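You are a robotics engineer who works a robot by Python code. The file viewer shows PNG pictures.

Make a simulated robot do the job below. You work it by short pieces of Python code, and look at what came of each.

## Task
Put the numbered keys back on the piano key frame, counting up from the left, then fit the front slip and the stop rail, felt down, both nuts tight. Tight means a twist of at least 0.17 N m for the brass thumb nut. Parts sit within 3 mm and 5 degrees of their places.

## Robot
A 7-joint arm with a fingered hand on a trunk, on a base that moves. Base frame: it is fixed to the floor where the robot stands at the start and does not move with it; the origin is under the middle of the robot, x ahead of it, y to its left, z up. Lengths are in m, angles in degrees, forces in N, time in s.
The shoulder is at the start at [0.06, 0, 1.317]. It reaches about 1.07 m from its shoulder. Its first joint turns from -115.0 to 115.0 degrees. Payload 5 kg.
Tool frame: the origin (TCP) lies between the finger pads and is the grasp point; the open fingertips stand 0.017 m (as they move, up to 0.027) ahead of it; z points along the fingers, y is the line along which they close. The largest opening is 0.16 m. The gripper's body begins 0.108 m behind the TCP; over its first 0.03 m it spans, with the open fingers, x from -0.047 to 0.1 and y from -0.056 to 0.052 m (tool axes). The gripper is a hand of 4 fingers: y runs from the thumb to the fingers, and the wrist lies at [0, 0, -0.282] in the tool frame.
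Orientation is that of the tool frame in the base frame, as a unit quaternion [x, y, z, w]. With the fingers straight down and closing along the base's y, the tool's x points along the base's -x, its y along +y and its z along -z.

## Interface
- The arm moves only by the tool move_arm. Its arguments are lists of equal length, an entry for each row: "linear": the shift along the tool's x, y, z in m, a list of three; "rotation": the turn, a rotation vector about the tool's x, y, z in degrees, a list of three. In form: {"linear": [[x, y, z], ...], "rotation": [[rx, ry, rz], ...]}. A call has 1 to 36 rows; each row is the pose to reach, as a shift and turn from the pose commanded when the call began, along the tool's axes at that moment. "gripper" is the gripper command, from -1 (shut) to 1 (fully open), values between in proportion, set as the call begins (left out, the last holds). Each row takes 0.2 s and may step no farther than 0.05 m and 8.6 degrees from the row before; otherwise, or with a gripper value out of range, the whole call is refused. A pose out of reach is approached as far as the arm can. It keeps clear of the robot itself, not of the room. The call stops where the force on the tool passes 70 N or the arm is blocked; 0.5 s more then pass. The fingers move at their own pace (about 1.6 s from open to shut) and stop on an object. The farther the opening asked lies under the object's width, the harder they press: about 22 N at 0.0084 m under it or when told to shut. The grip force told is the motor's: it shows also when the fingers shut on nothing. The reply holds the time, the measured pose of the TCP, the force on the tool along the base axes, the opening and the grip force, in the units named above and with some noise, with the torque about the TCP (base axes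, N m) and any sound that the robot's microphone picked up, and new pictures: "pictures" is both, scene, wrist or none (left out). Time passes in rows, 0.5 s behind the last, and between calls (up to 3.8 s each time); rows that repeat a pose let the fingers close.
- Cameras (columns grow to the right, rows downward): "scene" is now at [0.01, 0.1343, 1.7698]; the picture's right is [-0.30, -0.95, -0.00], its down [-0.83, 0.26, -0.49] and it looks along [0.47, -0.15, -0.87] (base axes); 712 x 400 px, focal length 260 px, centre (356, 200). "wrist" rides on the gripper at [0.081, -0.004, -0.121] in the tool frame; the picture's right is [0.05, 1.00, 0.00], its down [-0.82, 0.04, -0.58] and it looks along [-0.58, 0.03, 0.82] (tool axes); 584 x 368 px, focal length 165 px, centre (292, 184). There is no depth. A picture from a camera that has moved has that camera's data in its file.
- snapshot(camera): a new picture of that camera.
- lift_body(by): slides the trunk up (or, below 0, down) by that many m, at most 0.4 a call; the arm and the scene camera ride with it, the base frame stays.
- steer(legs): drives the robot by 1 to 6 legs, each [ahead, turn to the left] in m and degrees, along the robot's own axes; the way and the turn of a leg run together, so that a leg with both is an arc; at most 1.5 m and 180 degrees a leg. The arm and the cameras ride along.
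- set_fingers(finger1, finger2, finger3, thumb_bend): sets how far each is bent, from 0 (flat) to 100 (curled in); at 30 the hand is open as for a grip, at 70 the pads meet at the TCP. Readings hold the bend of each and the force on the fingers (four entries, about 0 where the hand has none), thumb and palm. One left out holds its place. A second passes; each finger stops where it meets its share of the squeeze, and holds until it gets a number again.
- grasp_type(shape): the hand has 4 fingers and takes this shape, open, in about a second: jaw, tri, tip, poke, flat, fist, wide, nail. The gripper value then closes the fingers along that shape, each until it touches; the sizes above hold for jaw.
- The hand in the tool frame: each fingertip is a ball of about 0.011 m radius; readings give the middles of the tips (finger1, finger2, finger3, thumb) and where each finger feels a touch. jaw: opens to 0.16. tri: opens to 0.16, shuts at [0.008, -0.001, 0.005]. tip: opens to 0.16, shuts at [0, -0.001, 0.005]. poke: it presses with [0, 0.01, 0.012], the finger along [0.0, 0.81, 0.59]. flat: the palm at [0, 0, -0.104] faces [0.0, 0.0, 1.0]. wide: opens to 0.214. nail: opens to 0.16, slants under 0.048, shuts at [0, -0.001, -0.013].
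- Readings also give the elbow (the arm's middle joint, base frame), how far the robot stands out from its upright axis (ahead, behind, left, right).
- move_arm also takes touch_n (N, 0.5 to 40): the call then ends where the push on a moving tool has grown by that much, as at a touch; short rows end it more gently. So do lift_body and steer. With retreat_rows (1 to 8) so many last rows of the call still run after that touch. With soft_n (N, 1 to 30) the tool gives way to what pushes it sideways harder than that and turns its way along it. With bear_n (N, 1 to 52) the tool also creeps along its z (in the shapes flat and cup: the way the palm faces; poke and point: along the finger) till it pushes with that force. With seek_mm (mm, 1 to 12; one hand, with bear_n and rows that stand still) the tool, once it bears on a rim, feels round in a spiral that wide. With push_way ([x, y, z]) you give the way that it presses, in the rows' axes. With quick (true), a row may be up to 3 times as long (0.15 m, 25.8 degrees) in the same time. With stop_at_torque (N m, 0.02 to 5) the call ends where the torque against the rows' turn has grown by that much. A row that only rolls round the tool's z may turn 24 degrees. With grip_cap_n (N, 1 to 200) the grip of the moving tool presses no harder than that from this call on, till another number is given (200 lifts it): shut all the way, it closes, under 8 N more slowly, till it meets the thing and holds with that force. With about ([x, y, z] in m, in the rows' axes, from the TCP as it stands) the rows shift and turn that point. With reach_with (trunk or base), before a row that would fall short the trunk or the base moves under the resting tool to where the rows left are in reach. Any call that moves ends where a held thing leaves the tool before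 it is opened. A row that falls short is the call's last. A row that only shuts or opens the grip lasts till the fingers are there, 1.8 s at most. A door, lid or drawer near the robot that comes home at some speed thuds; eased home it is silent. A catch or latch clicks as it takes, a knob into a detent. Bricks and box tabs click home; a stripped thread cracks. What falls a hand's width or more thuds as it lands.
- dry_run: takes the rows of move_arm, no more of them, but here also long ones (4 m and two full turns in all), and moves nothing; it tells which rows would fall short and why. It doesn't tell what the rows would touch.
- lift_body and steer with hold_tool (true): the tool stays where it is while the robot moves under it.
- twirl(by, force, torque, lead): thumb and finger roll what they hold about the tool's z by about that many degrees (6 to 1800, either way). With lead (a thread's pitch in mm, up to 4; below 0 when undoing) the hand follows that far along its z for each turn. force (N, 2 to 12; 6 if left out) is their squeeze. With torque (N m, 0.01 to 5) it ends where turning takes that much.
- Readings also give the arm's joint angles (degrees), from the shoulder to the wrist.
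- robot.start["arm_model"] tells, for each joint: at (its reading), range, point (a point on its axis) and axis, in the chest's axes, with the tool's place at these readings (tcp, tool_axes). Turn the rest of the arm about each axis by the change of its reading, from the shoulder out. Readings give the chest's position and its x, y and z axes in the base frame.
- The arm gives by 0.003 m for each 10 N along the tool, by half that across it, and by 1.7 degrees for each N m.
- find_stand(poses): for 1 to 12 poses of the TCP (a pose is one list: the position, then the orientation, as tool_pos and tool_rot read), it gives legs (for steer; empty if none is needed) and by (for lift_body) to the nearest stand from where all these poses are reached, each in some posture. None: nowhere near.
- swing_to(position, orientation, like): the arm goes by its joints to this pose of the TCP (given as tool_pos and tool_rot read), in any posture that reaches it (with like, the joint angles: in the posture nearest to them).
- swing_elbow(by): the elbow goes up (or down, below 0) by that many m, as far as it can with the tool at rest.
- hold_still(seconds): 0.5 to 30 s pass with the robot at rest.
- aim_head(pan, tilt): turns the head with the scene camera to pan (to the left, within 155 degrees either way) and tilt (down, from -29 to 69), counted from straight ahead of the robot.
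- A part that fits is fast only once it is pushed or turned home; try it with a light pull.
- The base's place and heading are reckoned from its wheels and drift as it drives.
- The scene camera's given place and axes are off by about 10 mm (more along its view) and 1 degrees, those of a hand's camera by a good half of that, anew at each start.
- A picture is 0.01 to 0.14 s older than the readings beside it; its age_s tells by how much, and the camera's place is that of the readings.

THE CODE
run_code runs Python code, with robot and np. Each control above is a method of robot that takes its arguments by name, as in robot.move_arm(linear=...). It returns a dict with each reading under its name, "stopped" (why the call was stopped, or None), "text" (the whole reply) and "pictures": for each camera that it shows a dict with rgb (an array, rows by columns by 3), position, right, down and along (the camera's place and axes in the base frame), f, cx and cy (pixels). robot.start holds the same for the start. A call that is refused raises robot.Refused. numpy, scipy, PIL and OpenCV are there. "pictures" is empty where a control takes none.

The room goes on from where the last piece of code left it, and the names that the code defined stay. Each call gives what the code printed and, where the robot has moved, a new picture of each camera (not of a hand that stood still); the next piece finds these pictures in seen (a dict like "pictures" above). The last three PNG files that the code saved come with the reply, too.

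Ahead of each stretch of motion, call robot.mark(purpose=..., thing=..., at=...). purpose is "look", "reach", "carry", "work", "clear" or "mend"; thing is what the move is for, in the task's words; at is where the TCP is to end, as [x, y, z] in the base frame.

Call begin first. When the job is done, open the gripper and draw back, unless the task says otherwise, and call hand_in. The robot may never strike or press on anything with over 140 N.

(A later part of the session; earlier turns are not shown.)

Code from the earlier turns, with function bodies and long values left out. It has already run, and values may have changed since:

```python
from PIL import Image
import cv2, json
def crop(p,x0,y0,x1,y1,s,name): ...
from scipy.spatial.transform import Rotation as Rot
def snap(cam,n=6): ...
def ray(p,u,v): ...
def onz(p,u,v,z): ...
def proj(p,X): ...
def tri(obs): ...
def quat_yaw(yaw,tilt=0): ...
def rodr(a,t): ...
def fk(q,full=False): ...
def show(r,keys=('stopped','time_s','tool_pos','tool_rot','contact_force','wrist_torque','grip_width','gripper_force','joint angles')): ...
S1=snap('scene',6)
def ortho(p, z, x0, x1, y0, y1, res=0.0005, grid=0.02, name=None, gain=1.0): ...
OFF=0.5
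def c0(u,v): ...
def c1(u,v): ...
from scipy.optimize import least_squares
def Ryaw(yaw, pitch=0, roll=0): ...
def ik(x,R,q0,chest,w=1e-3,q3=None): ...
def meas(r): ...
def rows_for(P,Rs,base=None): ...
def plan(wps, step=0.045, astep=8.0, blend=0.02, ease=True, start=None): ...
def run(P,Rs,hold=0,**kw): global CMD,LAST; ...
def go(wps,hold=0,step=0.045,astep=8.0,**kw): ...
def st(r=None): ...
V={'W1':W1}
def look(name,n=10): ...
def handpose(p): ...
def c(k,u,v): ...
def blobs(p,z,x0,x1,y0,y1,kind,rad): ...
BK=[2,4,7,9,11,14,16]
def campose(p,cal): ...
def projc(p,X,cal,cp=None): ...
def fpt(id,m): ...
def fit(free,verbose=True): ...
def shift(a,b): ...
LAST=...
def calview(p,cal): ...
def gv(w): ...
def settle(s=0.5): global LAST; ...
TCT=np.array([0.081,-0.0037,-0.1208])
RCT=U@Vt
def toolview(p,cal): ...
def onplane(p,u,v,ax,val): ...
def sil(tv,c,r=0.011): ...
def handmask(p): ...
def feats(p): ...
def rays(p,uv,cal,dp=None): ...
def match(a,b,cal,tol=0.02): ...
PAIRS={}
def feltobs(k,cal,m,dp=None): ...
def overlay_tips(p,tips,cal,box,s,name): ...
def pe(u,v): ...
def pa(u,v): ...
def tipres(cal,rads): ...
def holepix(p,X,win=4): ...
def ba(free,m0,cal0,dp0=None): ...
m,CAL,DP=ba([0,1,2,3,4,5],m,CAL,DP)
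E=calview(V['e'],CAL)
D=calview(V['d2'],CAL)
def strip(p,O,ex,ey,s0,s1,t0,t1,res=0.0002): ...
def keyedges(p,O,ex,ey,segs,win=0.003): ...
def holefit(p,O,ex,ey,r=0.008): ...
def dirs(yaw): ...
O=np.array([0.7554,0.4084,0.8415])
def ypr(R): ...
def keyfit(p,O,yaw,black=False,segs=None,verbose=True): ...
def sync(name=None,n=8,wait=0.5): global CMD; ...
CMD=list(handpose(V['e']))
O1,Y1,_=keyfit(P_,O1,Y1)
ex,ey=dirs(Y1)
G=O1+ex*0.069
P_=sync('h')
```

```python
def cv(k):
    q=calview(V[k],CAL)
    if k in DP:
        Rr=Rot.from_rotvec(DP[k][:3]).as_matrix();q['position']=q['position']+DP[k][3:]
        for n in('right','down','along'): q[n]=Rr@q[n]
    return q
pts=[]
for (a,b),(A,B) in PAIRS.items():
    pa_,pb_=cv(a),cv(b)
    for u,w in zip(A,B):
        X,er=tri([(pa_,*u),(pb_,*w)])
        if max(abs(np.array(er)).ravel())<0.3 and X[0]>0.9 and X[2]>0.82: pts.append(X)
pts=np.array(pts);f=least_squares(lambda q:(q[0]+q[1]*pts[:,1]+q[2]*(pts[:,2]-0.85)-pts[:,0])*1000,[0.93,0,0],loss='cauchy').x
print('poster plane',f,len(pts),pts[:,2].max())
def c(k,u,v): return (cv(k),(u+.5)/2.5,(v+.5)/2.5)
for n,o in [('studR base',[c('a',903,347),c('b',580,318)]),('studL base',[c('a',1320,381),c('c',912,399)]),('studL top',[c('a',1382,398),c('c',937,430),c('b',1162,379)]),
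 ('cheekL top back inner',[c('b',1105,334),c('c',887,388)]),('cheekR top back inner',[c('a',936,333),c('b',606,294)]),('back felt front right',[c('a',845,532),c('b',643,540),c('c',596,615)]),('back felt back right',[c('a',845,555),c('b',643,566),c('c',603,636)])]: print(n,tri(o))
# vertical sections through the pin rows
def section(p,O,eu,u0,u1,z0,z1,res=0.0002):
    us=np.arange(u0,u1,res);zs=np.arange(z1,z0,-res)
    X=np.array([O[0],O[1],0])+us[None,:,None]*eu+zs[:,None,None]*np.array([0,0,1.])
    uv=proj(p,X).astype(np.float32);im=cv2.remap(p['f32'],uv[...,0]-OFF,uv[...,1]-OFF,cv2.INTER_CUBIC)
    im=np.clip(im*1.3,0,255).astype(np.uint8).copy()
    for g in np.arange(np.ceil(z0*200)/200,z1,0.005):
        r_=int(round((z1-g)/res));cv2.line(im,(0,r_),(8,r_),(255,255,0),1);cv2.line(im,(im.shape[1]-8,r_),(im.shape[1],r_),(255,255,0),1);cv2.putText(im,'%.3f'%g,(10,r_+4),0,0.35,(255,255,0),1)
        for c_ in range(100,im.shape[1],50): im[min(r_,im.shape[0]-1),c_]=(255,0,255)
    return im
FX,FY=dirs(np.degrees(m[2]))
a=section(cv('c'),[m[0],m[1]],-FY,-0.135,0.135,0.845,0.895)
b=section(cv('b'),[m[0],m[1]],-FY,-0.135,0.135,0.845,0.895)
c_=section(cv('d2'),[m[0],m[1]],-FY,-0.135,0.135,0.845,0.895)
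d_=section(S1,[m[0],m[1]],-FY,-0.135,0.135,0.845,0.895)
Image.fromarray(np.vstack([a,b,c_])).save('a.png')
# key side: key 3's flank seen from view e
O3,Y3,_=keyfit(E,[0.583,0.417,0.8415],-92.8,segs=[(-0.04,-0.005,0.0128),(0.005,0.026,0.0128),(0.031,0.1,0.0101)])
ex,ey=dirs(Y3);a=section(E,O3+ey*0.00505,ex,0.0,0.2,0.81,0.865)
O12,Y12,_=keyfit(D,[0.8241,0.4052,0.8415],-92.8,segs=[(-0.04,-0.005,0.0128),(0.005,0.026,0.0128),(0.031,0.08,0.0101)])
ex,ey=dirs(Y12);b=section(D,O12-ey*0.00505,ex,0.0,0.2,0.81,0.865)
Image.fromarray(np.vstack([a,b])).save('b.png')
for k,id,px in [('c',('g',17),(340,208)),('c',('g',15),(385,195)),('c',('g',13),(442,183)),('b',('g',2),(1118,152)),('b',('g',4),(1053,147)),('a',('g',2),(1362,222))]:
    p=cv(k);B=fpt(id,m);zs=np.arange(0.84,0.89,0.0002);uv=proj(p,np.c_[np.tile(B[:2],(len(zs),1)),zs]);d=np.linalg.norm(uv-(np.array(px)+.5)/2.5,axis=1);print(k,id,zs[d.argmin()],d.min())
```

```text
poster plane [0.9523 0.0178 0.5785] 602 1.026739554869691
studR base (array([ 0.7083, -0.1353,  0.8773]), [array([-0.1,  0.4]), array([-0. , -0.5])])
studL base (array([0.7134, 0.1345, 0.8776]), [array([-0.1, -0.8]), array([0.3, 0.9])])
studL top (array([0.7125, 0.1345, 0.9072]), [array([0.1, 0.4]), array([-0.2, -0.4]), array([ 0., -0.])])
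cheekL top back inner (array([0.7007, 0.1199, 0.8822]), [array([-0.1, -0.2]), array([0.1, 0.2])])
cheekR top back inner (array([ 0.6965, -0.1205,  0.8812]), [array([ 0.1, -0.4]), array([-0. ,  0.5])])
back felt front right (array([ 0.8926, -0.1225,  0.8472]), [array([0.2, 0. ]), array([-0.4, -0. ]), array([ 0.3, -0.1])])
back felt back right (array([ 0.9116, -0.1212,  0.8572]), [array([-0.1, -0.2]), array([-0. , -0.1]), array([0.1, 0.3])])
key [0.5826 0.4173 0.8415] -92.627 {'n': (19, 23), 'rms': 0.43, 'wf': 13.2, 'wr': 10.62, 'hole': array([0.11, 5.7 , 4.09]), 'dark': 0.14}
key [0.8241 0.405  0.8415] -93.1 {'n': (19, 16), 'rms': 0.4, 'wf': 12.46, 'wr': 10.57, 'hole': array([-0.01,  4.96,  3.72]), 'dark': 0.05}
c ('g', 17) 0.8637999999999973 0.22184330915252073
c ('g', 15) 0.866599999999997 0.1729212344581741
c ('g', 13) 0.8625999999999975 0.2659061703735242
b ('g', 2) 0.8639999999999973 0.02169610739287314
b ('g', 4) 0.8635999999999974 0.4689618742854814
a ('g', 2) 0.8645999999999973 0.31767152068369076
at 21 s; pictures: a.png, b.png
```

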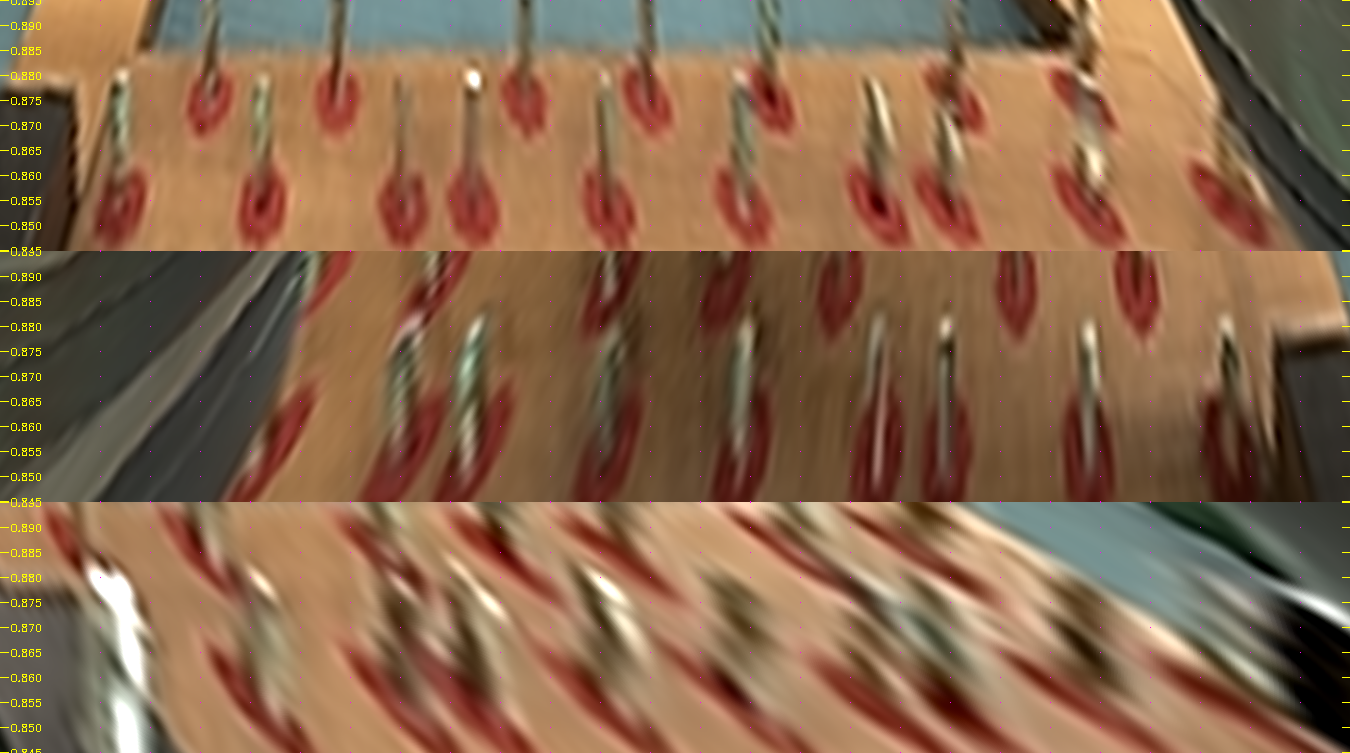

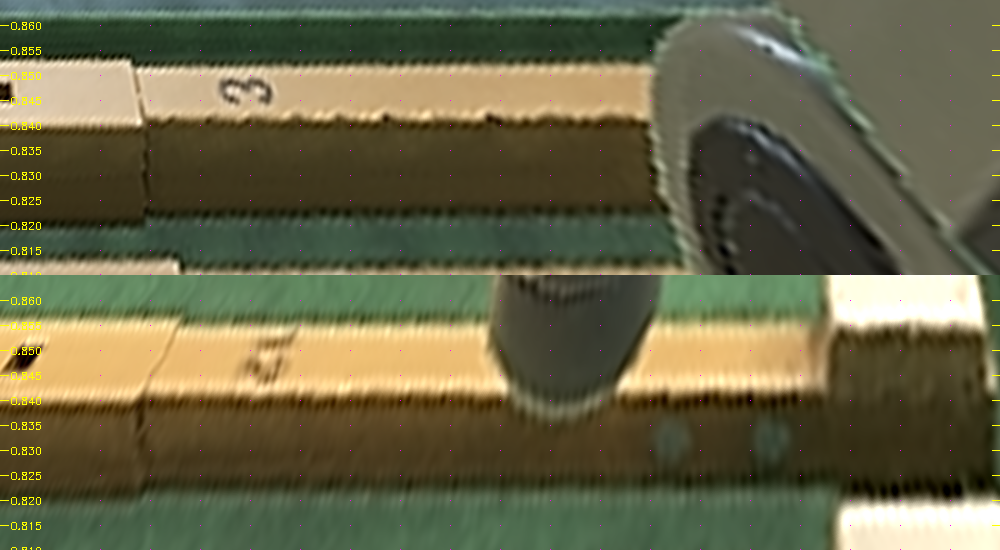

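```python
B1=fpt(('r',1),m);FYAW=np.degrees(m[2])
robot.mark(purpose='carry',thing='key 1',at=[float(B1[0]+0.069),float(B1[1]),0.878])
x=CMD[0].copy()
go([(x+[0,0,0.012],Ryaw(Y1,0,2),0.006),(x+[0,0,0.05],Ryaw(Y1,0,5.2),0.015)]);st()
P_=sync('i');st();print(LAST['fingertips'])
def inhand(k,z=0.0043,O=None,yaw=0,black=False,roll=0,verbose=True):
    # key in a virtual frame: the hand at the origin with heading 0 (and the given roll)
    q=dict(V[k]);Rm=Ryaw(0,0,roll).as_matrix();q['position']=Rm@TCT;q['right'],q['down'],q['along']=(Rm@RCT).T;q=calview(q,CAL)
    O=np.array([-0.069,0,-z]) if O is None else O
    return q,keyfit(q,O,yaw,black,verbose=verbose)
inhand('h');q,_=inhand('i',roll=5)
crop(V['i'],192,0,392,300,4,'a.png')
S=snap('scene',4);crop(S,150,100,330,260,6,'b.png')
```

```text
t 22.3 pos [0.753  0.3407 0.8966] ypr [-93.01  -0.28   4.95] dCMD [1.6 1.7 0.8] F [-0.3, -0.3, -0.9] T [-0.02, -0.02, -0.01] w 0.0074 gf 12.3 ff [3.5, 3.4, 3.7, 0.0, 10.5, 0.1] q [-10.1, 43.9, 35.2, 86.7, -50.8, 65.6, 40.3] STOP None
    ['touch: [[0.0303, 0.0054, 0.0066], [-0.0001, 0.0047, 0.0057], [-0.0295, 0.0039, 0.005], [0.0005, -0.0066, 0.0048]]', "joints allow a turn about the tool's z of: [230.0, -220.0]"]
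hand [0.755  0.3384 0.8955] [-92.97  -0.23   4.92] read-cam [-1.9  2.3  0.9] [-0.04  0.03 -0.21]
t 22.8 pos [0.7531 0.3407 0.8964] ypr [-93.01  -0.2    4.71] dCMD [-1.9  2.3  0.9] F [-0.3, -0.6, -0.5] T [-0.05, 0.0, -0.01] w 0.0074 gf 12.1 ff [3.6, 3.4, 3.7, 0.0, 10.6, 0.0] q [-10.1, 43.9, 35.2, 86.6, -50.8, 65.6, 40.3] STOP None
    ['mean force: [0.14, -0.07, -0.67]', 'touch: [[0.0296, 0.0048, 0.006], [0.0002, 0.0039, 0.0065], [-0.0304, 0.0043, 0.0051], [0.0, -0.0064, 0.0036]]']
[[0.03, 0.0127, 0.0062], [0.0005, 0.013, 0.0057], [-0.0298, 0.0133, 0.0056], [-0.0002, -0.0159, 0.0032]]
key [-0.0689 -0.0005 -0.0043] 0.009 {'n': (15, 40), 'rms': 0.23, 'wf': 13.22, 'wr': 9.94, 'hole': array([0.13, 5.35, 4.07]), 'dark': 0.16}
key [-0.0689 -0.0004 -0.0043] 0.041 {'n': (11, 38), 'rms': 0.44, 'wf': 13.79, 'wr': 10.33, 'hole': array([0.52, 5.55, 4.27]), 'dark': 0.26}
at 23 s; pictures: scene, wrist, a.png, b.png
```

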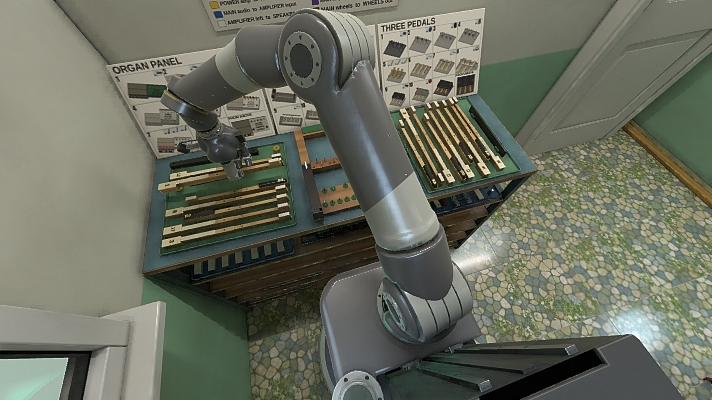

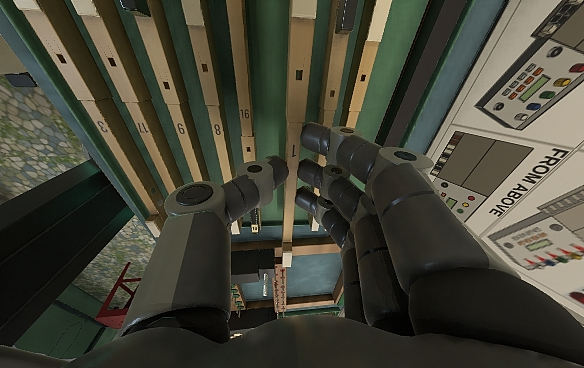

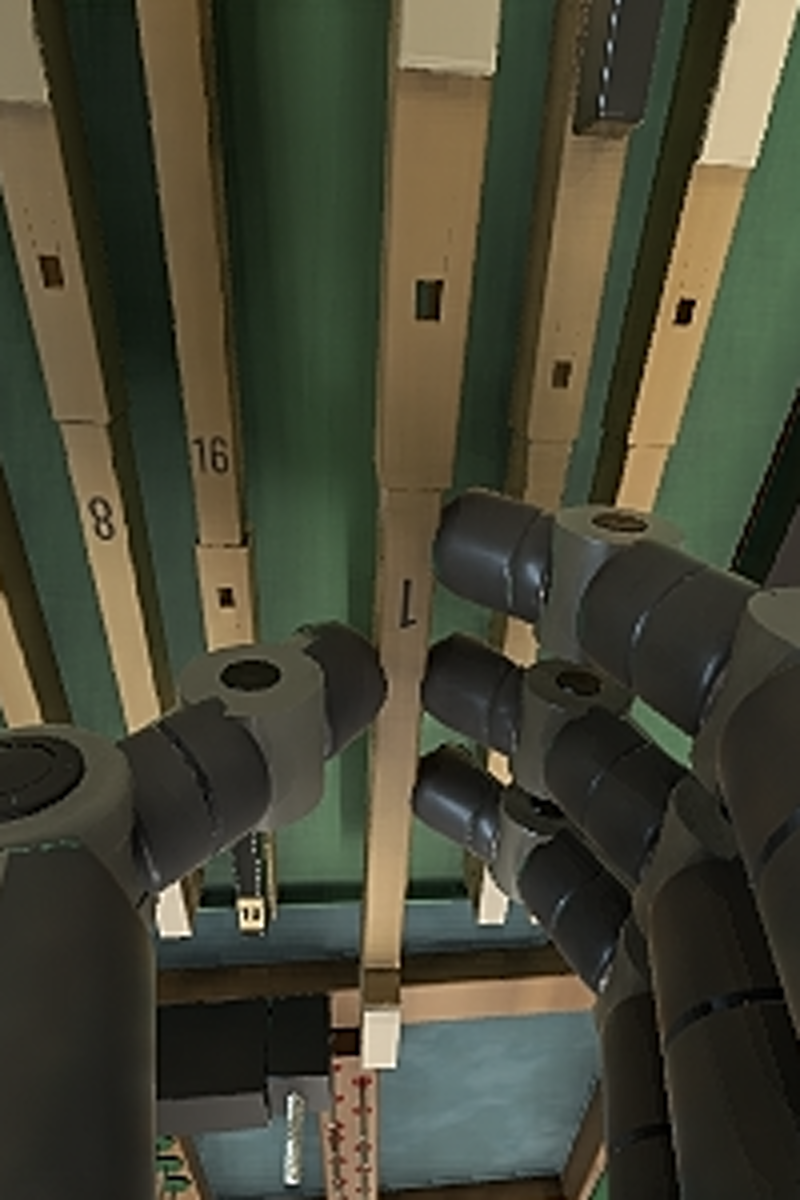

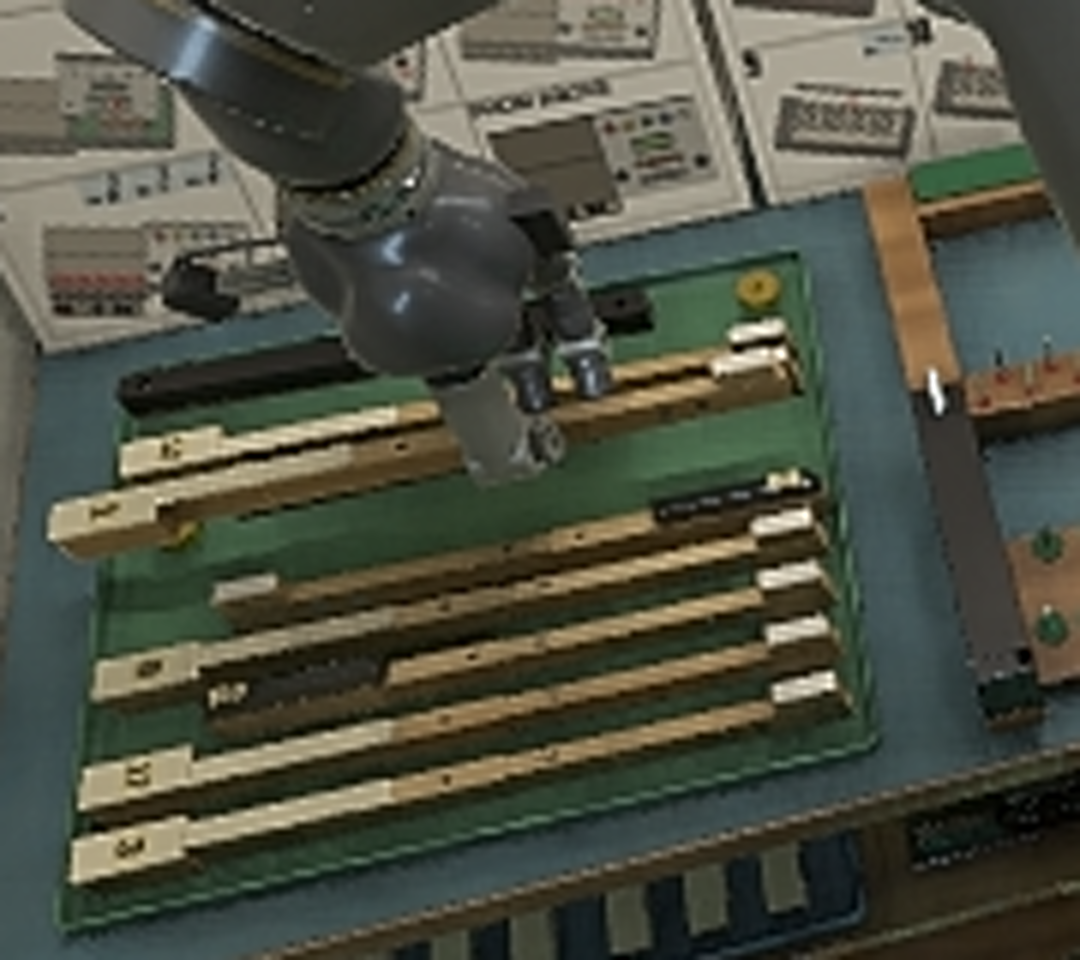

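```python
look('i',30)
ims=[]
for k in 'ghi':
    a=np.clip(V[k]['f32'][55:95,280:320]*1.8,0,255).astype(np.uint8);ims.append(cv2.resize(a,None,fx=11,fy=11,interpolation=cv2.INTER_NEAREST))
Image.fromarray(np.hstack(ims)).save('a.png')
for k in ['e','f','g','i']:
    q=calview(V[k],CAL);x,R=handpose(V[k]);rd=V[k]['read'];xm,Rm=meas(rd)
    xf,Rf=fk(np.array(rd['joint angles']));xf=xf@np.array(rd['chest axes'])+rd['chest position']
    hs=[]
    for O in ([0.7889,0.3929,0.8415],[0.686,0.412,0.8415],[0.651,0.399,0.8415]):
        ex,ey=dirs(-92.8);O=np.array(O)
        for it in range(3):
            h=holefit(q,O,ex,ey,0.006);O=O+ex*h[0]+ey*h[1]
        hs.append(O[:2])
    print(k,np.ravel(hs),'read-cam',np.round((xm-x)*1000,1),'fk-cam',np.round((xf-x)*1000,1),rd['chest position'])
```

```text
e [0.7889 0.3929 0.6861 0.412  0.651  0.3995] read-cam [ 0.  -0.7  0.5] fk-cam [-0.9 -0.9  0.1] [0.157, -0.0005, 1.0967]
f [0.7881 0.3915 0.6847 0.4109 0.6493 0.3983] read-cam [-1.   0.  -0.4] fk-cam [-0.7  1.2 -0.6] [0.157, -0.0005, 1.0967]
g [0.7827 0.3829 0.6847 0.4112 0.6494 0.3986] read-cam [0.  0.4 0. ] fk-cam [-0.4  0.   0.3] [0.1569, -0.0005, 1.0967]
i [0.7839 0.3848 0.6869 0.41   0.6519 0.3974] read-cam [-1.9  2.3  0.9] fk-cam [-1.2  1.3  0.9] [0.157, -0.0005, 1.0967]
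at 23 s; pictures: a.png
```

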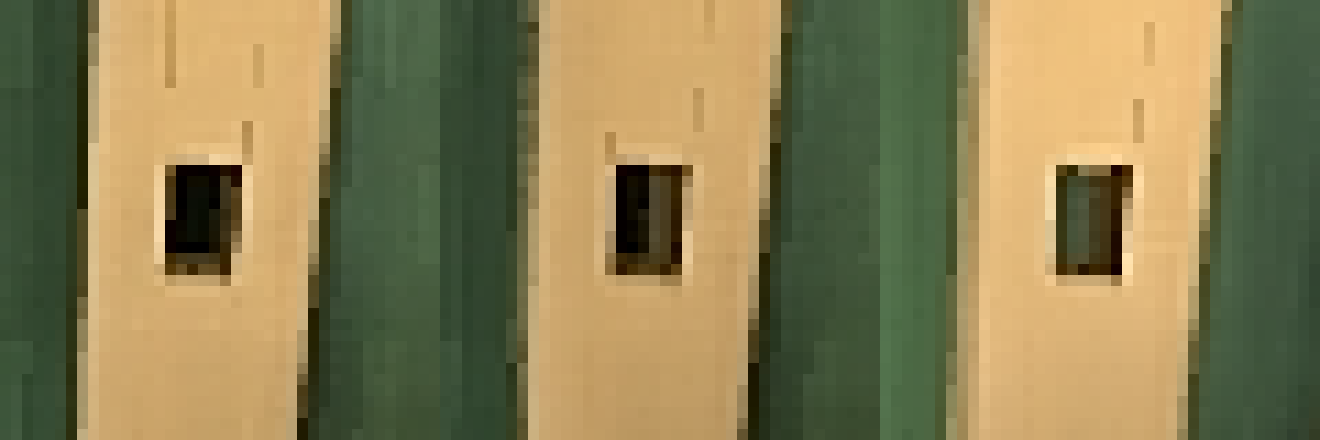

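```python
def fused(p):
    # mean of the three pose readings
    rd=p['read'];x,R=handpose(p);xm,Rm=meas(rd);xf,Rf=fk(np.array(rd['joint angles']));A=np.array(rd['chest axes'])
    xf=xf@A+rd['chest position'];Rf=Rot.from_matrix(A.T@Rf)
    return (x+xm+xf)/3,Rot.concatenate([R,Rm,Rf]).mean()
def viewat(p,x,R):
    q=dict(p);Rm=R.as_matrix();q['position']=x+Rm@TCT;q['right'],q['down'],q['along']=(Rm@RCT).T;return calview(q,CAL)
def sync(name=None,n=10,wait=0.5):
    global CMD
    if wait: settle(wait)
    p=look(name or 'tmp',n);x,R=fused(p);print('hand',x,np.round(ypr(R),2),'vs cmd',np.round((x-CMD[0])*1000,1),np.round(ypr(R)-ypr(CMD[1]),2))
    CMD=[x,R];p['pose']=(x,R)
    return viewat(p,x,R)
for k in 'efghi':
    p=V[k];rd=p['read'];print(k,np.round(ypr(handpose(p)[1]),2),np.round(ypr(meas(rd)[1]),2),np.round(ypr(Rot.from_matrix(np.array(rd['chest axes']).T@fk(np.array(rd['joint angles']))[1])),2))
CMD=list(fused(V['i']))
FX,FY=dirs(FYAW)
T=B1+FX*0.069;T[2]=0.928
go([((0.76,0.315,0.945),Ryaw(-85,0,5)),((0.785,0.16,0.952),Ryaw(-18,-2,5)),(T,Ryaw(FYAW,-3.5,5),0.02)],step=0.04,astep=7.5);st()
P_=sync('j',20);st()
crop(V['j'],132,0,452,300,3.5,'a.png')
ortho(P_,m[5],0.68,0.78,0.0,0.16,0.00014,0.01,'b.png')
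```

```text
e [-92.84   0.29  -0.1 ] [-92.75   0.32  -0.01] [-92.67   0.25  -0.02]
f [-92.73  -0.13  -0.18] [-92.68  -0.25  -0.24] [-92.66  -0.18  -0.23]
g [-92.65   0.24   0.37] [-92.68   0.17   0.32] [-92.75   0.17   0.31]
h [-92.68   0.25   0.36] [-92.68   0.17   0.32] [-92.79   0.22   0.37]
i [-92.97  -0.23   4.92] [-93.01  -0.2    4.71] [-92.98  -0.19   4.87]
t 26.0 pos [0.7944 0.1104 0.9271] ypr [-0.85 -3.86  4.84] dCMD [-1.4  1.4 -0.9] F [-0.4, 0.1, -0.4] T [0.02, -0.04, 0.01] w 0.0074 gf 11.7 ff [3.8, 4.2, 3.7, 0.1, 11.7, 0.0] q [30.4, 42.7, 55.4, 97.3, -55.3, 65.2, -70.5] STOP None
    ['touch: [[0.0298, 0.0045, 0.0051], [-0.0004, 0.0036, 0.0063], [-0.0305, 0.0044, 0.0065], [0.0001, -0.0063, 0.0045]]', "joints allow a turn about the tool's z of: [360.0, -110.0]"]
hand [0.7943 0.11   0.9264] [-0.96 -3.79  4.84] vs cmd [-1.5  1.  -1.6] [ 0.02 -0.29 -0.16]
t 26.5 pos [0.7944 0.1105 0.9271] ypr [-0.96 -3.74  4.85] dCMD [0.1 0.5 0.7] F [0.6, -0.1, -0.5] T [-0.02, -0.03, 0.01] w 0.0075 gf 12.0 ff [3.4, 4.3, 3.6, 0.1, 11.5, 0.0] q [30.3, 42.6, 55.3, 97.3, -55.3, 65.2, -70.2] STOP None
    ['mean force: [0.26, 0.07, -0.81]', 'touch: [[0.0299, 0.0036, 0.0062], [0.001, 0.0043, 0.0063], [-0.0299, 0.004, 0.006], [-0.0002, -0.0061, 0.0046]]']
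at 26 s; pictures: scene, wrist, a.png, b.png
```

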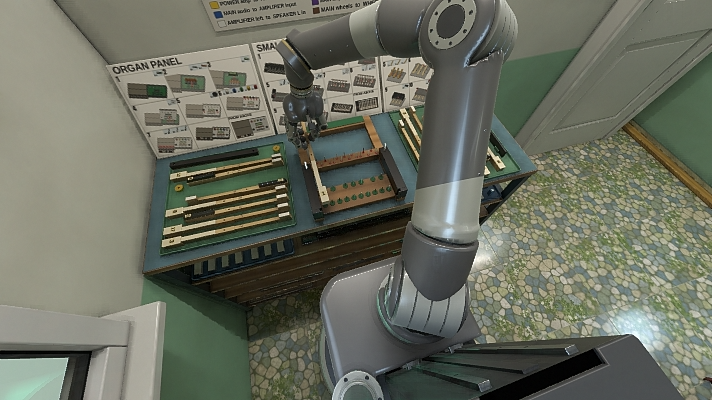

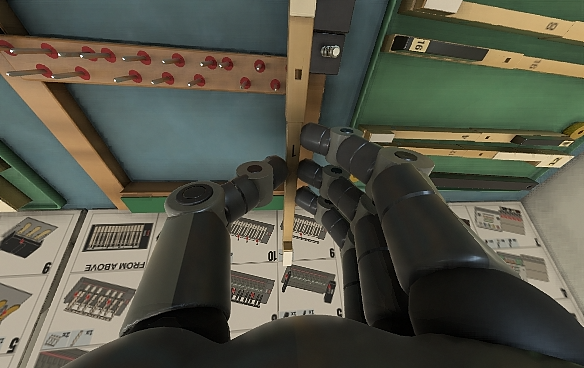

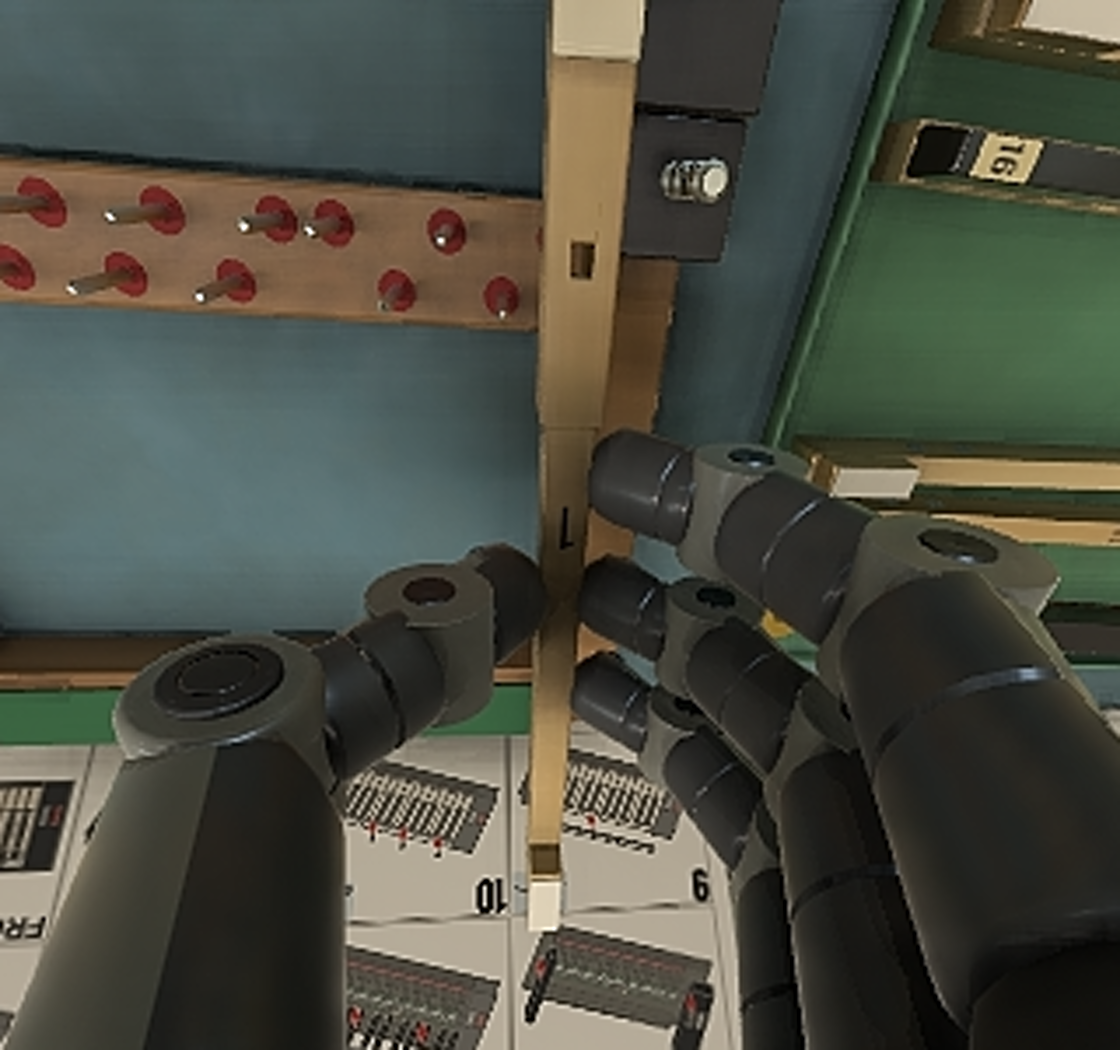

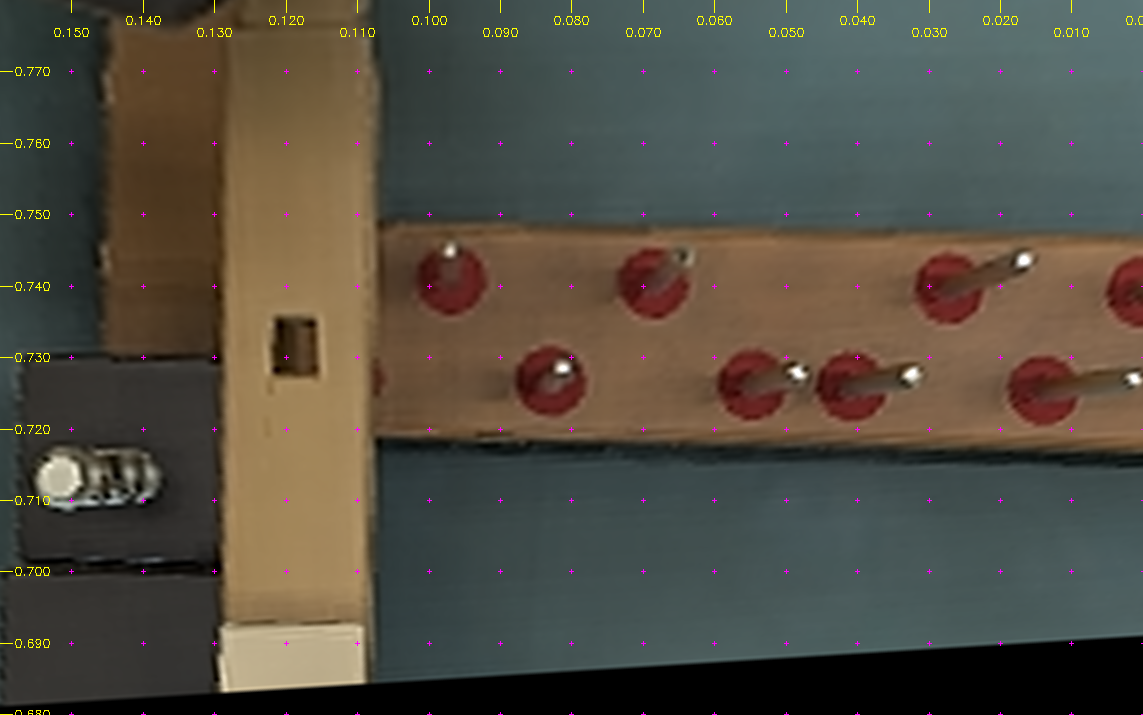

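```python
def feltfit(p,n,verbose=True):
    # where the frame appears in this view: offset at pin n (dx,dy), height error, yaw error
    B=fpt(('r',n),m);out=[]
    for X,r_ in blobs(p,m[5],0.70,0.765,max(B[1]-0.14,-0.13),min(B[1]+0.05,0.13),'r',0.0048):
        k=min(range(1,18),key=lambda k:np.linalg.norm(fpt(('r',k),m)-X))
        if k>n and np.linalg.norm(fpt(('r',k),m)-X)<0.005 and abs(r_-0.0048)<0.0005: out.append((k,X,r_))
    out.sort(key=lambda o:o[0])
    if verbose: print('felts',[(k,*np.round((X-fpt(('r',k),m))[:2]*1000,2).tolist()) for k,X,r_ in out])
    if not out: return None
    C=p['position']
    def model(q,Pm):
        d=Pm-B;Y=B+d+np.array([q[0]-q[3]*d[1],q[1]+q[3]*d[0],q[2]])
        return (C+(Y-C)*(m[5]-C[2])/(Y[2]-C[2]))[:2]
    def res(q):
        q=q/1000
        return np.r_[np.ravel([(model(q,fpt(('r',k),m))-X[:2])/(0.00012+0.002*abs(X[1]-C[1])) for k,X,r_ in out]),q[2]/0.0008,q[3]/0.0017]
    q=least_squares(res,np.zeros(4),loss='soft_l1').x/1000
    if verbose: print(' frame offset mm',np.round(q[:3]*1000,2),'yaw',round(np.degrees(q[3]),3))
    return q
feltfit(P_,1)
def handview(p,roll):
    return viewat(p,np.zeros(3),Ryaw(0,0,roll))
def profile(q,z,s0,s1):
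    ss,ts,im,ok=strip(q,np.array([0,0,-z]),np.array([1.,0,0]),np.array([0,1.,0]),s0,s1,-0.012,0.012,0.0002)
    return ts,im.mean(0)
import matplotlib;matplotlib.use('Agg');import matplotlib.pyplot as plt
fig,ax=plt.subplots(3,2,figsize=(14,10))
for j,k in enumerate('ij'):
    q=handview(V[k],5)
    for i,(s0,s1) in enumerate([(-0.092,-0.080),(-0.0705,-0.0675),(0.06,0.085)]):
        ts,pr=profile(q,0.0043,s0,s1)
        for c_,cc in enumerate('rgb'): ax[i,j].plot(ts*1000,pr[:,c_],cc)
        ax[i,j].grid();ax[i,j].set_xticks(range(-12,13))
plt.tight_layout();plt.savefig('a.png',dpi=80);plt.close()
a=[ortho(handview(V[k],5),-0.0043,-0.105,0.11,-0.02,0.02,0.0002,0) for k in 'hij']
Image.fromarray(np.hstack(a)).save('b.png')
```

```text
felts [(2, 0.25, 1.17), (3, 0.32, 1.19), (4, 0.33, 1.16), (5, 0.32, 1.2), (6, 0.31, 1.14), (7, 0.28, 1.17), (8, 0.27, 1.25), (9, 0.23, 1.19), (10, 0.32, 1.25), (11, 0.31, 1.15)]
 frame offset mm [ 0.3   1.17 -0.05] yaw 0.002
Traceback (most recent call last):
  File "code29", line 27, in <module>
    import matplotlib;matplotlib.use('Agg');import matplotlib.pyplot as plt
    ^^^^^^^^^^^^^^^^^
ModuleNotFoundError: No module named 'matplotlib'
at 26 s; pictures: none, as the robot has not moved
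```

```python
def plotp(ts,pr,W=600,H=260):
    im=np.full((H,W,3),255,np.uint8)
    for t in range(-12,13):
        x=int((t+12)/24*(W-1));cv2.line(im,(x,0),(x,H),(200,200,200),1)
        if t%2==0: cv2.putText(im,str(t),(x-6,H-4),0,0.35,(0,0,0),1)
    for c_,cc in enumerate([(255,0,0),(0,160,0),(0,0,255)]):
        cv2.polylines(im,[np.c_[(ts*1000+12)/24*(W-1),H-15-pr[:,c_]*1.1].astype(np.int32)],False,cc,1)
    return im
cols=[]
for k in 'ij':
    q=handview(V[k],5);cols.append(np.vstack([plotp(*profile(q,0.0043,s0,s1)) for s0,s1 in [(-0.092,-0.080),(-0.0705,-0.0675),(-0.055,-0.044),(0.06,0.085)]]))
Image.fromarray(np.hstack(cols)).save('a.png')
a=[ortho(handview(V[k],5),-0.0043,-0.105,0.11,-0.02,0.02,0.0002,0) for k in 'hij']
Image.fromarray(np.hstack(a)).save('b.png')
print(handview(V['j'],5)['position'])
```

```text
[-0.0723 -0.0162  0.1178]
at 26 s; pictures: a.png, b.png
```

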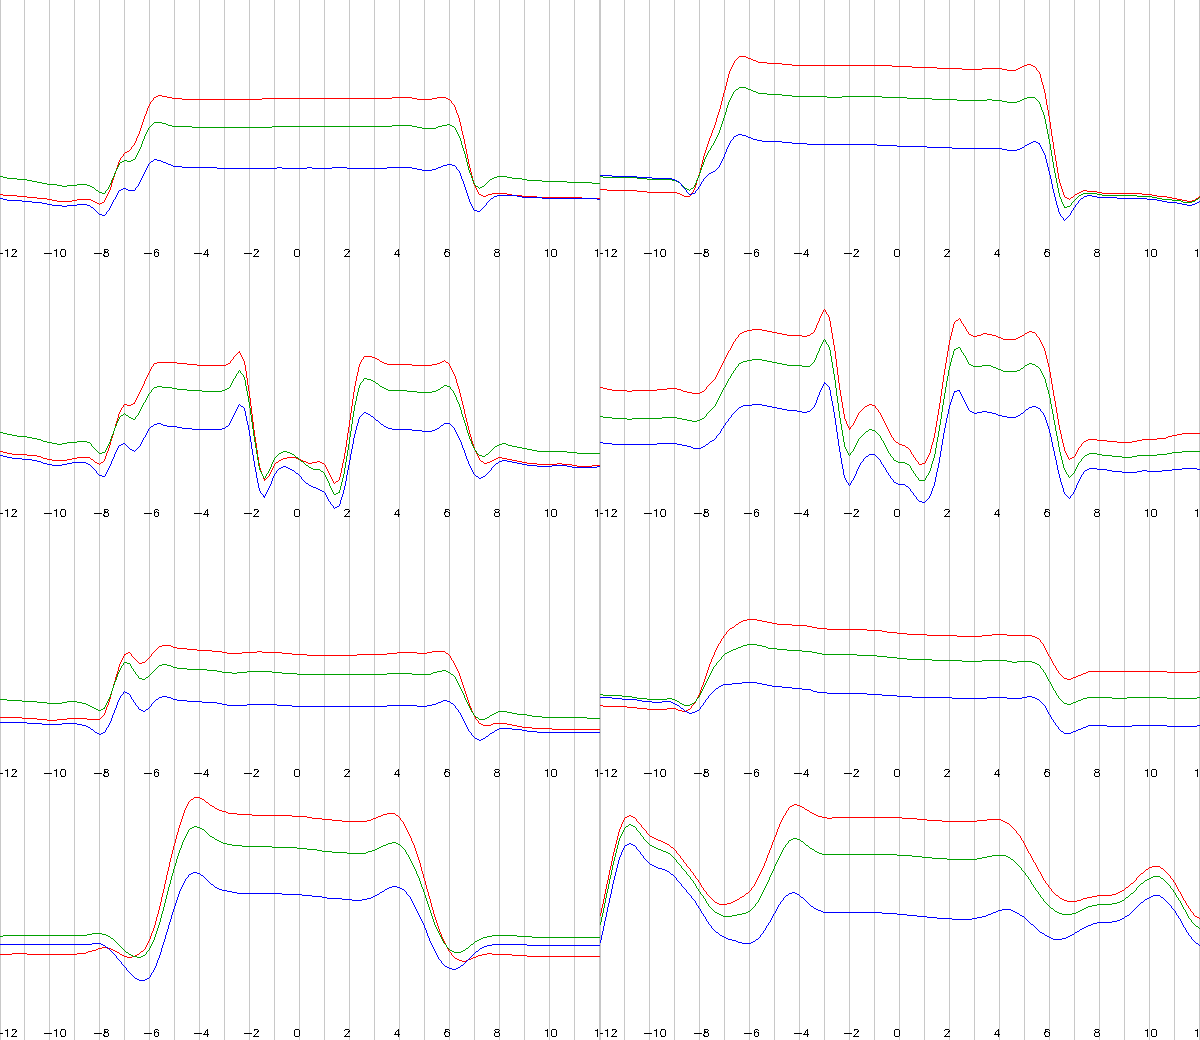

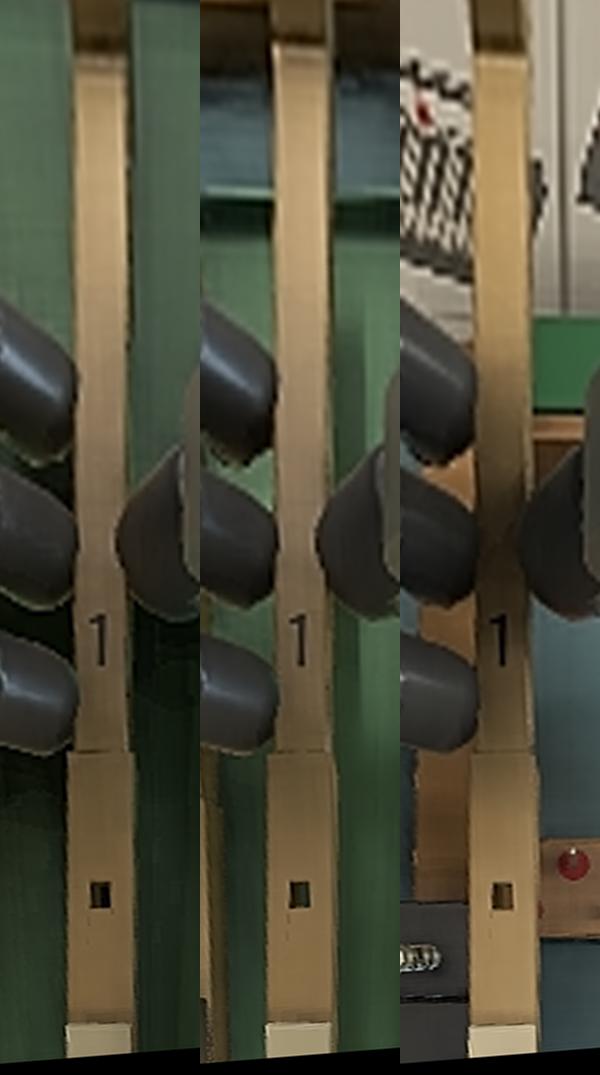

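```python
KH=0.0195
def wfront(n): return 0.0124 if 6<=n<=12 else 0.0131
def held(p,n,z=0.0043,sh=None,verbose=True,name=None,RL=5):
    """key pose in the tool frame from one wrist picture"""
    q=handview(p,RL);C=q['position'];black=n in BK;wf=wfront(n)
    sh=sh if sh is not None else (-0.055 if black else -0.069)
    ex,ey=dirs(0);O=np.array([sh,0,-z])
    for it in range(3):
        h=holefit(q,O,ex,ey,0.007);O=O+ex*h[0]+ey*h[1]
    sh=O[0];step=sh+(0.014 if black else 0.028);k=(C[2]+z+KH)/(C[2]+z)
    ss,ts,im,ok=strip(q,np.array([0,O[1],-z]),ex,ey,-0.10,0.105,-0.014,0.014);ts=ts+O[1]
    Rr=[];Ll=[]
    s_iv=sh-(0.039 if black else 0.025)
    for a in range(0,len(ss)-15,15):
        s=ss[a:a+15].mean()
        if not ok[a:a+15].all() or s<s_iv+0.003: continue
        pr=im[a:a+15].mean(0)
        for side in(-1,1):
            sb=C[0]+(s-C[0])*(k if side<0 else 1)
            if abs(sb-step)<0.004 or sb>0.098: continue
            if side<0 and -0.02<s<0.03: continue
            if side>0 and -0.045<s<0.055: continue
            w=wf if sb<step else 0.0101
            t0=O[1]+side*w/2
            if side<0: t0=C[1]+(t0-C[1])/k
            d=side*(ts-t0)
            K=pr[(d<-0.0028)&(d>-0.0038)].mean(0);Bg=pr[(d>0.0022)&(d<0.0032)].mean(0);Bg2=pr[(d>0.0032)&(d<0.0042)].mean(0)
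            nv=Bg-K*(Bg@K)/(K@K);con=np.linalg.norm(nv)
            if con<11 or np.linalg.norm(Bg-Bg2)>0.25*np.linalg.norm(Bg)+4: continue
            b=(pr@nv)/(Bg@nv);sel=(d>-0.0026)&(d<0.0026)
            e=t0+side*(0.0026-np.clip(b[sel],-0.3,1.3).sum()*0.0002)
            if side<0: Rr.append((sb,C[1]+(e-C[1])*k+w/2,con))
            else: Ll.append((sb,e-w/2,con))
    Rr=np.array(Rr).reshape(-1,3);Ll=np.array(Ll).reshape(-1,3)
    def res(x):  # bottom centre at the hole, slope, top minus bottom (mm, mm/m)
        return np.r_[(x[0]+x[1]*(Rr[:,0]-sh)-Rr[:,1]*1000)/0.2,(x[0]+x[2]+x[1]*(Ll[:,0]-sh)-Ll[:,1]*1000)/0.25,(x[0]+x[2]-O[1]*1000)/0.1,x[2]/1.0,x[1]/15]
    x=least_squares(res,[O[1]*1000,0,0],loss='soft_l1').x
    roll=np.degrees(-x[2]/1000/KH);yaw=np.degrees(x[1]/1000)
    if verbose:
        print('held: hole s %.1f top %.2f bottom %.2f yaw %.2f roll %.1f'%(sh*1000,(x[0]+x[2]),x[0],yaw,roll),'nR',(Rr[:,0]<0).sum(),(Rr[:,0]>0).sum(),'nL',(Ll[:,0]<0).sum(),(Ll[:,0]>0).sum(),'hole',np.round(np.array(h[2:4])*1000,1),round(O[1]*1000,2))
    if verbose>1: print(np.round(Rr[:,:2].T*1000,1),'\n',np.round(Ll[:,:2].T*1000,1))
    Rv=Ryaw(0,0,RL);Rk=Rot.from_euler('ZYX',[yaw,0,roll],degrees=True)
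    return Rv.inv().apply([sh,x[0]/1000,-z-KH]),Rv.inv()*Rk   # hole's lower mouth and key axes in the tool frame
for k in 'hij': K_=held(V[k],1,verbose=2)
```

```text
held: hole s -68.9 top 1.07 bottom 1.05 yaw -0.25 roll -0.1 nR 14 15 nL 11 14 hole [5.4 4.1] 0.0
[[-92.4 -88.9 -85.4 -81.9 -78.5 -75.  -71.5 -68.  -64.5 -61.1 -57.6 -54.1 -50.6 -47.1  46.8  50.3  53.7  57.2  60.7  64.2  67.7  71.1  74.6  78.1  81.6  85.1
   88.5  92.   95.5]
 [  1.3   1.1   1.2   1.2   1.1   1.2   1.2   1.1   1.3   1.1   1.    1.3   1.7   1.8   1.    0.9   0.8   0.5   0.2  -0.3  -0.3  -0.3   0.2   0.3   0.1  -0.1
   -0.2  -0.3  -0.1]] 
 [[-89.6 -86.6 -83.6 -80.6 -77.6 -74.6 -71.6 -68.6 -65.6 -62.6 -59.6  57.4  60.4  63.4  66.4  69.4  72.4  75.4  78.4  81.4  84.4  87.4  90.4  93.4  96.4]
 [  0.6   0.5   0.5   0.5   0.6   0.8   0.9   1.1   1.    1.    1.    0.8   0.8   0.9   0.8   0.6   0.6   0.7   0.7   0.9   0.7   0.5   0.4   0.6   0.4]]
held: hole s -68.9 top 0.70 bottom 0.36 yaw -0.13 roll -1.0 nR 22 15 nL 15 13 hole [5.6 4.3] 0.14
[[-92.4 -88.9 -85.4 -81.9 -78.5 -75.  -71.5 -68.  -64.5 -61.1 -57.6 -54.1 -50.6 -47.1 -36.7 -33.2 -29.7 -26.3 -22.8 -19.3 -15.8 -12.4  46.8  50.3  53.7  57.2
   60.7  64.2  67.7  71.1  74.6  78.1  81.6  85.1  88.5  92.   95.5]
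 [  0.7   0.7   0.6   0.7   0.8   0.7   0.6   0.5   0.4   0.3   0.3   0.4   0.4   0.5  -0.2   0.6   0.5   0.3   0.2   0.2   0.1  -0.2   0.4   0.3   0.   -0.3
   -0.4  -0.3  -0.3  -0.2   0.    0.1  -0.   -0.1  -0.3  -0.5  -0.5]] 
 [[-89.6 -86.6 -83.6 -80.6 -77.6 -74.6 -71.6 -68.6 -65.6 -62.6 -59.6 -56.6 -53.6 -50.6 -47.6  57.4  60.4  63.4  66.4  69.4  72.4  75.4  78.4  81.4  84.4  87.4
   90.4  93.4]
 [  0.5   0.5   0.5   0.5   0.6   0.7   0.7   0.8   0.7   0.6   0.5   0.5   0.4   0.4   0.5   0.6   0.8   1.1   1.3   0.7   0.5   0.6   0.6   0.6   0.5   0.5
    0.8   1. ]]
held: hole s -69.2 top 0.22 bottom -0.01 yaw 0.04 roll -0.7 nR 15 14 nL 6 9 hole [5.5 4.3] -0.36
[[-92.4 -88.9 -85.4 -81.9 -54.1 -50.6 -47.1 -36.7 -33.2 -29.7 -26.3 -22.8 -19.3 -15.8 -12.4  46.8  50.3  53.7  57.2  60.7  64.2  67.7  71.1  74.6  78.1  81.6
   85.1  88.5  92. ]
 [ -0.1  -0.1  -0.1   0.    0.    0.    0.1  -0.5  -0.1   0.1   0.2   0.2   0.2   0.3   0.3   0.2   0.1   0.1   0.1   0.   -0.1  -0.    0.   -0.    0.2   0.2
   -0.3  -1.2  -1.8]] 
 [[-86.6 -83.6 -80.6 -77.6 -74.6 -71.6  57.4  60.4  63.4  81.4  84.4  87.4  90.4  93.4  96.4]
 [  0.3   0.1   0.1   0.2   0.3   0.9   0.5  -0.2   1.2   1.1   0.5   0.8  -1.   -0.1   0.6]]
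at 26 s; pictures: none, as the robot has not moved
```

```python
def held(p,n,z=0.0043,sh=None,verbose=True,RL=5,alpha=0.8):
    """key pose in the tool frame from one wrist picture"""
    q=handview(p,RL);C=q['position'];black=n in BK;wf=wfront(n)
    sh=sh if sh is not None else (-0.055 if black else -0.069)
    ex,ey=dirs(0);O=np.array([sh,0,-z])
    for it in range(3):
        h=holefit(q,O,ex,ey,0.007);O=O+ex*h[0]+ey*h[1]
    sh=O[0];step=sh+(0.014 if black else 0.028);k=(C[2]+z+KH)/(C[2]+z)
    ss,ts,im,ok=strip(q,np.array([0,O[1],-z]),ex,ey,-0.10,0.1,-0.014,0.014);ts=ts+O[1]
    ch=im[...,0]-im[...,2];Rr=[];Ll=[];s_iv=sh-(0.039 if black else 0.025);x=np.array([O[1]*1000,0,0])
    for it in range(2):
      Rr=[];Ll=[]
      for a in range(0,len(ss)-15,15):
        s=ss[a:a+15].mean()
        if not ok[a:a+15].all() or s<s_iv+0.003 or s>0.093: continue
        pr=ch[a:a+15].mean(0)
        for side in(-1,1):
            if abs(s-step)<0.005: continue
            if side<0 and -0.018<s<0.03: continue
            if side>0 and -0.043<s<0.055: continue
            w=wf if s<step else 0.0101
            t0=(x[0]+x[2]+x[1]*(s-sh))/1000+side*(w/2+(0.0008 if side<0 else 0))
            d=side*(ts-t0);W=0.0018 if s<0 else 0.0024
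            K=pr[(d<-W)&(d>-W-0.0012)].mean();Bg=pr[(d>W)&(d<W+0.001)].mean();Bg2=pr[(d>W+0.001)&(d<W+0.002)].mean()
            if K-Bg<16 or abs(Bg-Bg2)>0.2*(K-Bg): continue
            sel=abs(d)<W;b=np.clip((pr[sel]-Bg)/(K-Bg),-0.2,1.2)
            e=t0+side*(d[sel].min()-0.0001+b.sum()*0.0002)
            (Rr if side<0 else Ll).append((s,e,w))
      Rr=np.array(Rr).reshape(-1,3);Ll=np.array(Ll).reshape(-1,3)
      def parts(x):  # bottom centre at the hole, slope, top minus bottom (mm, mm/m)
        bot=x[0]+x[1]*(C[0]+(Rr[:,0]-C[0])*k-sh)-Rr[:,2]*500;bot=C[1]*1000+(bot-C[1]*1000)/k
        top=x[0]+x[2]+x[1]*(Rr[:,0]-sh)-Rr[:,2]*500
        return (top+alpha*np.minimum(bot-top,0)-Rr[:,1]*1000),(x[0]+x[2]+x[1]*(Ll[:,0]-sh)+Ll[:,2]*500-Ll[:,1]*1000)
      def res(x):
        a,b=parts(x);return np.r_[a/np.where(Rr[:,0]<0,0.25,0.35),b/np.where(Ll[:,0]<0,0.25,0.35),(x[0]+x[2]-O[1]*1000)/0.08,x[2]/0.3,x[1]/15]
      x=least_squares(res,x,loss='soft_l1').x
    roll=np.degrees(-x[2]/1000/KH);yaw=np.degrees(x[1]/1000);a,b=parts(x)
    md=lambda v:round(float(np.median(v)),2) if len(v) else None
    if verbose:
        print('held: hole s %.1f top %.2f bottom %.2f yaw %.2f roll %.1f'%(sh*1000,(x[0]+x[2]),x[0],yaw,roll),'nR',(Rr[:,0]<0).sum(),(Rr[:,0]>0).sum(),'nL',(Ll[:,0]<0).sum(),(Ll[:,0]>0).sum(),'res',md(a[Rr[:,0]<0]),md(a[Rr[:,0]>0]),md(b[Ll[:,0]<0]),md(b[Ll[:,0]>0]),'hole',np.round(np.array(h[2:4])*1000,1),round(O[1]*1000,2))
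    Rv=Ryaw(0,0,RL);Rk=Rot.from_euler('ZYX',[yaw,0,roll],degrees=True)
    return Rv.inv().apply([sh,x[0]/1000,-z-KH]),Rv.inv()*Rk
for k in 'hij': K_=held(V[k],1)
```

```text
held: hole s -68.9 top 0.14 bottom 0.96 yaw 0.03 roll 2.4 nR 21 21 nL 15 12 res -0.1 0.09 0.03 -0.17 hole [5.4 4.1] 0.0
held: hole s -68.9 top 0.26 bottom 0.40 yaw -0.02 roll 0.4 nR 21 21 nL 15 12 res -0.01 0.06 0.02 -0.13 hole [5.6 4.3] 0.14
held: hole s -69.2 top -0.28 bottom -0.05 yaw 0.25 roll 0.7 nR 21 21 nL 13 12 res -0.01 -0.03 -0.01 -0.09 hole [5.5 4.3] -0.36
at 26 s; pictures: none, as the robot has not moved
```

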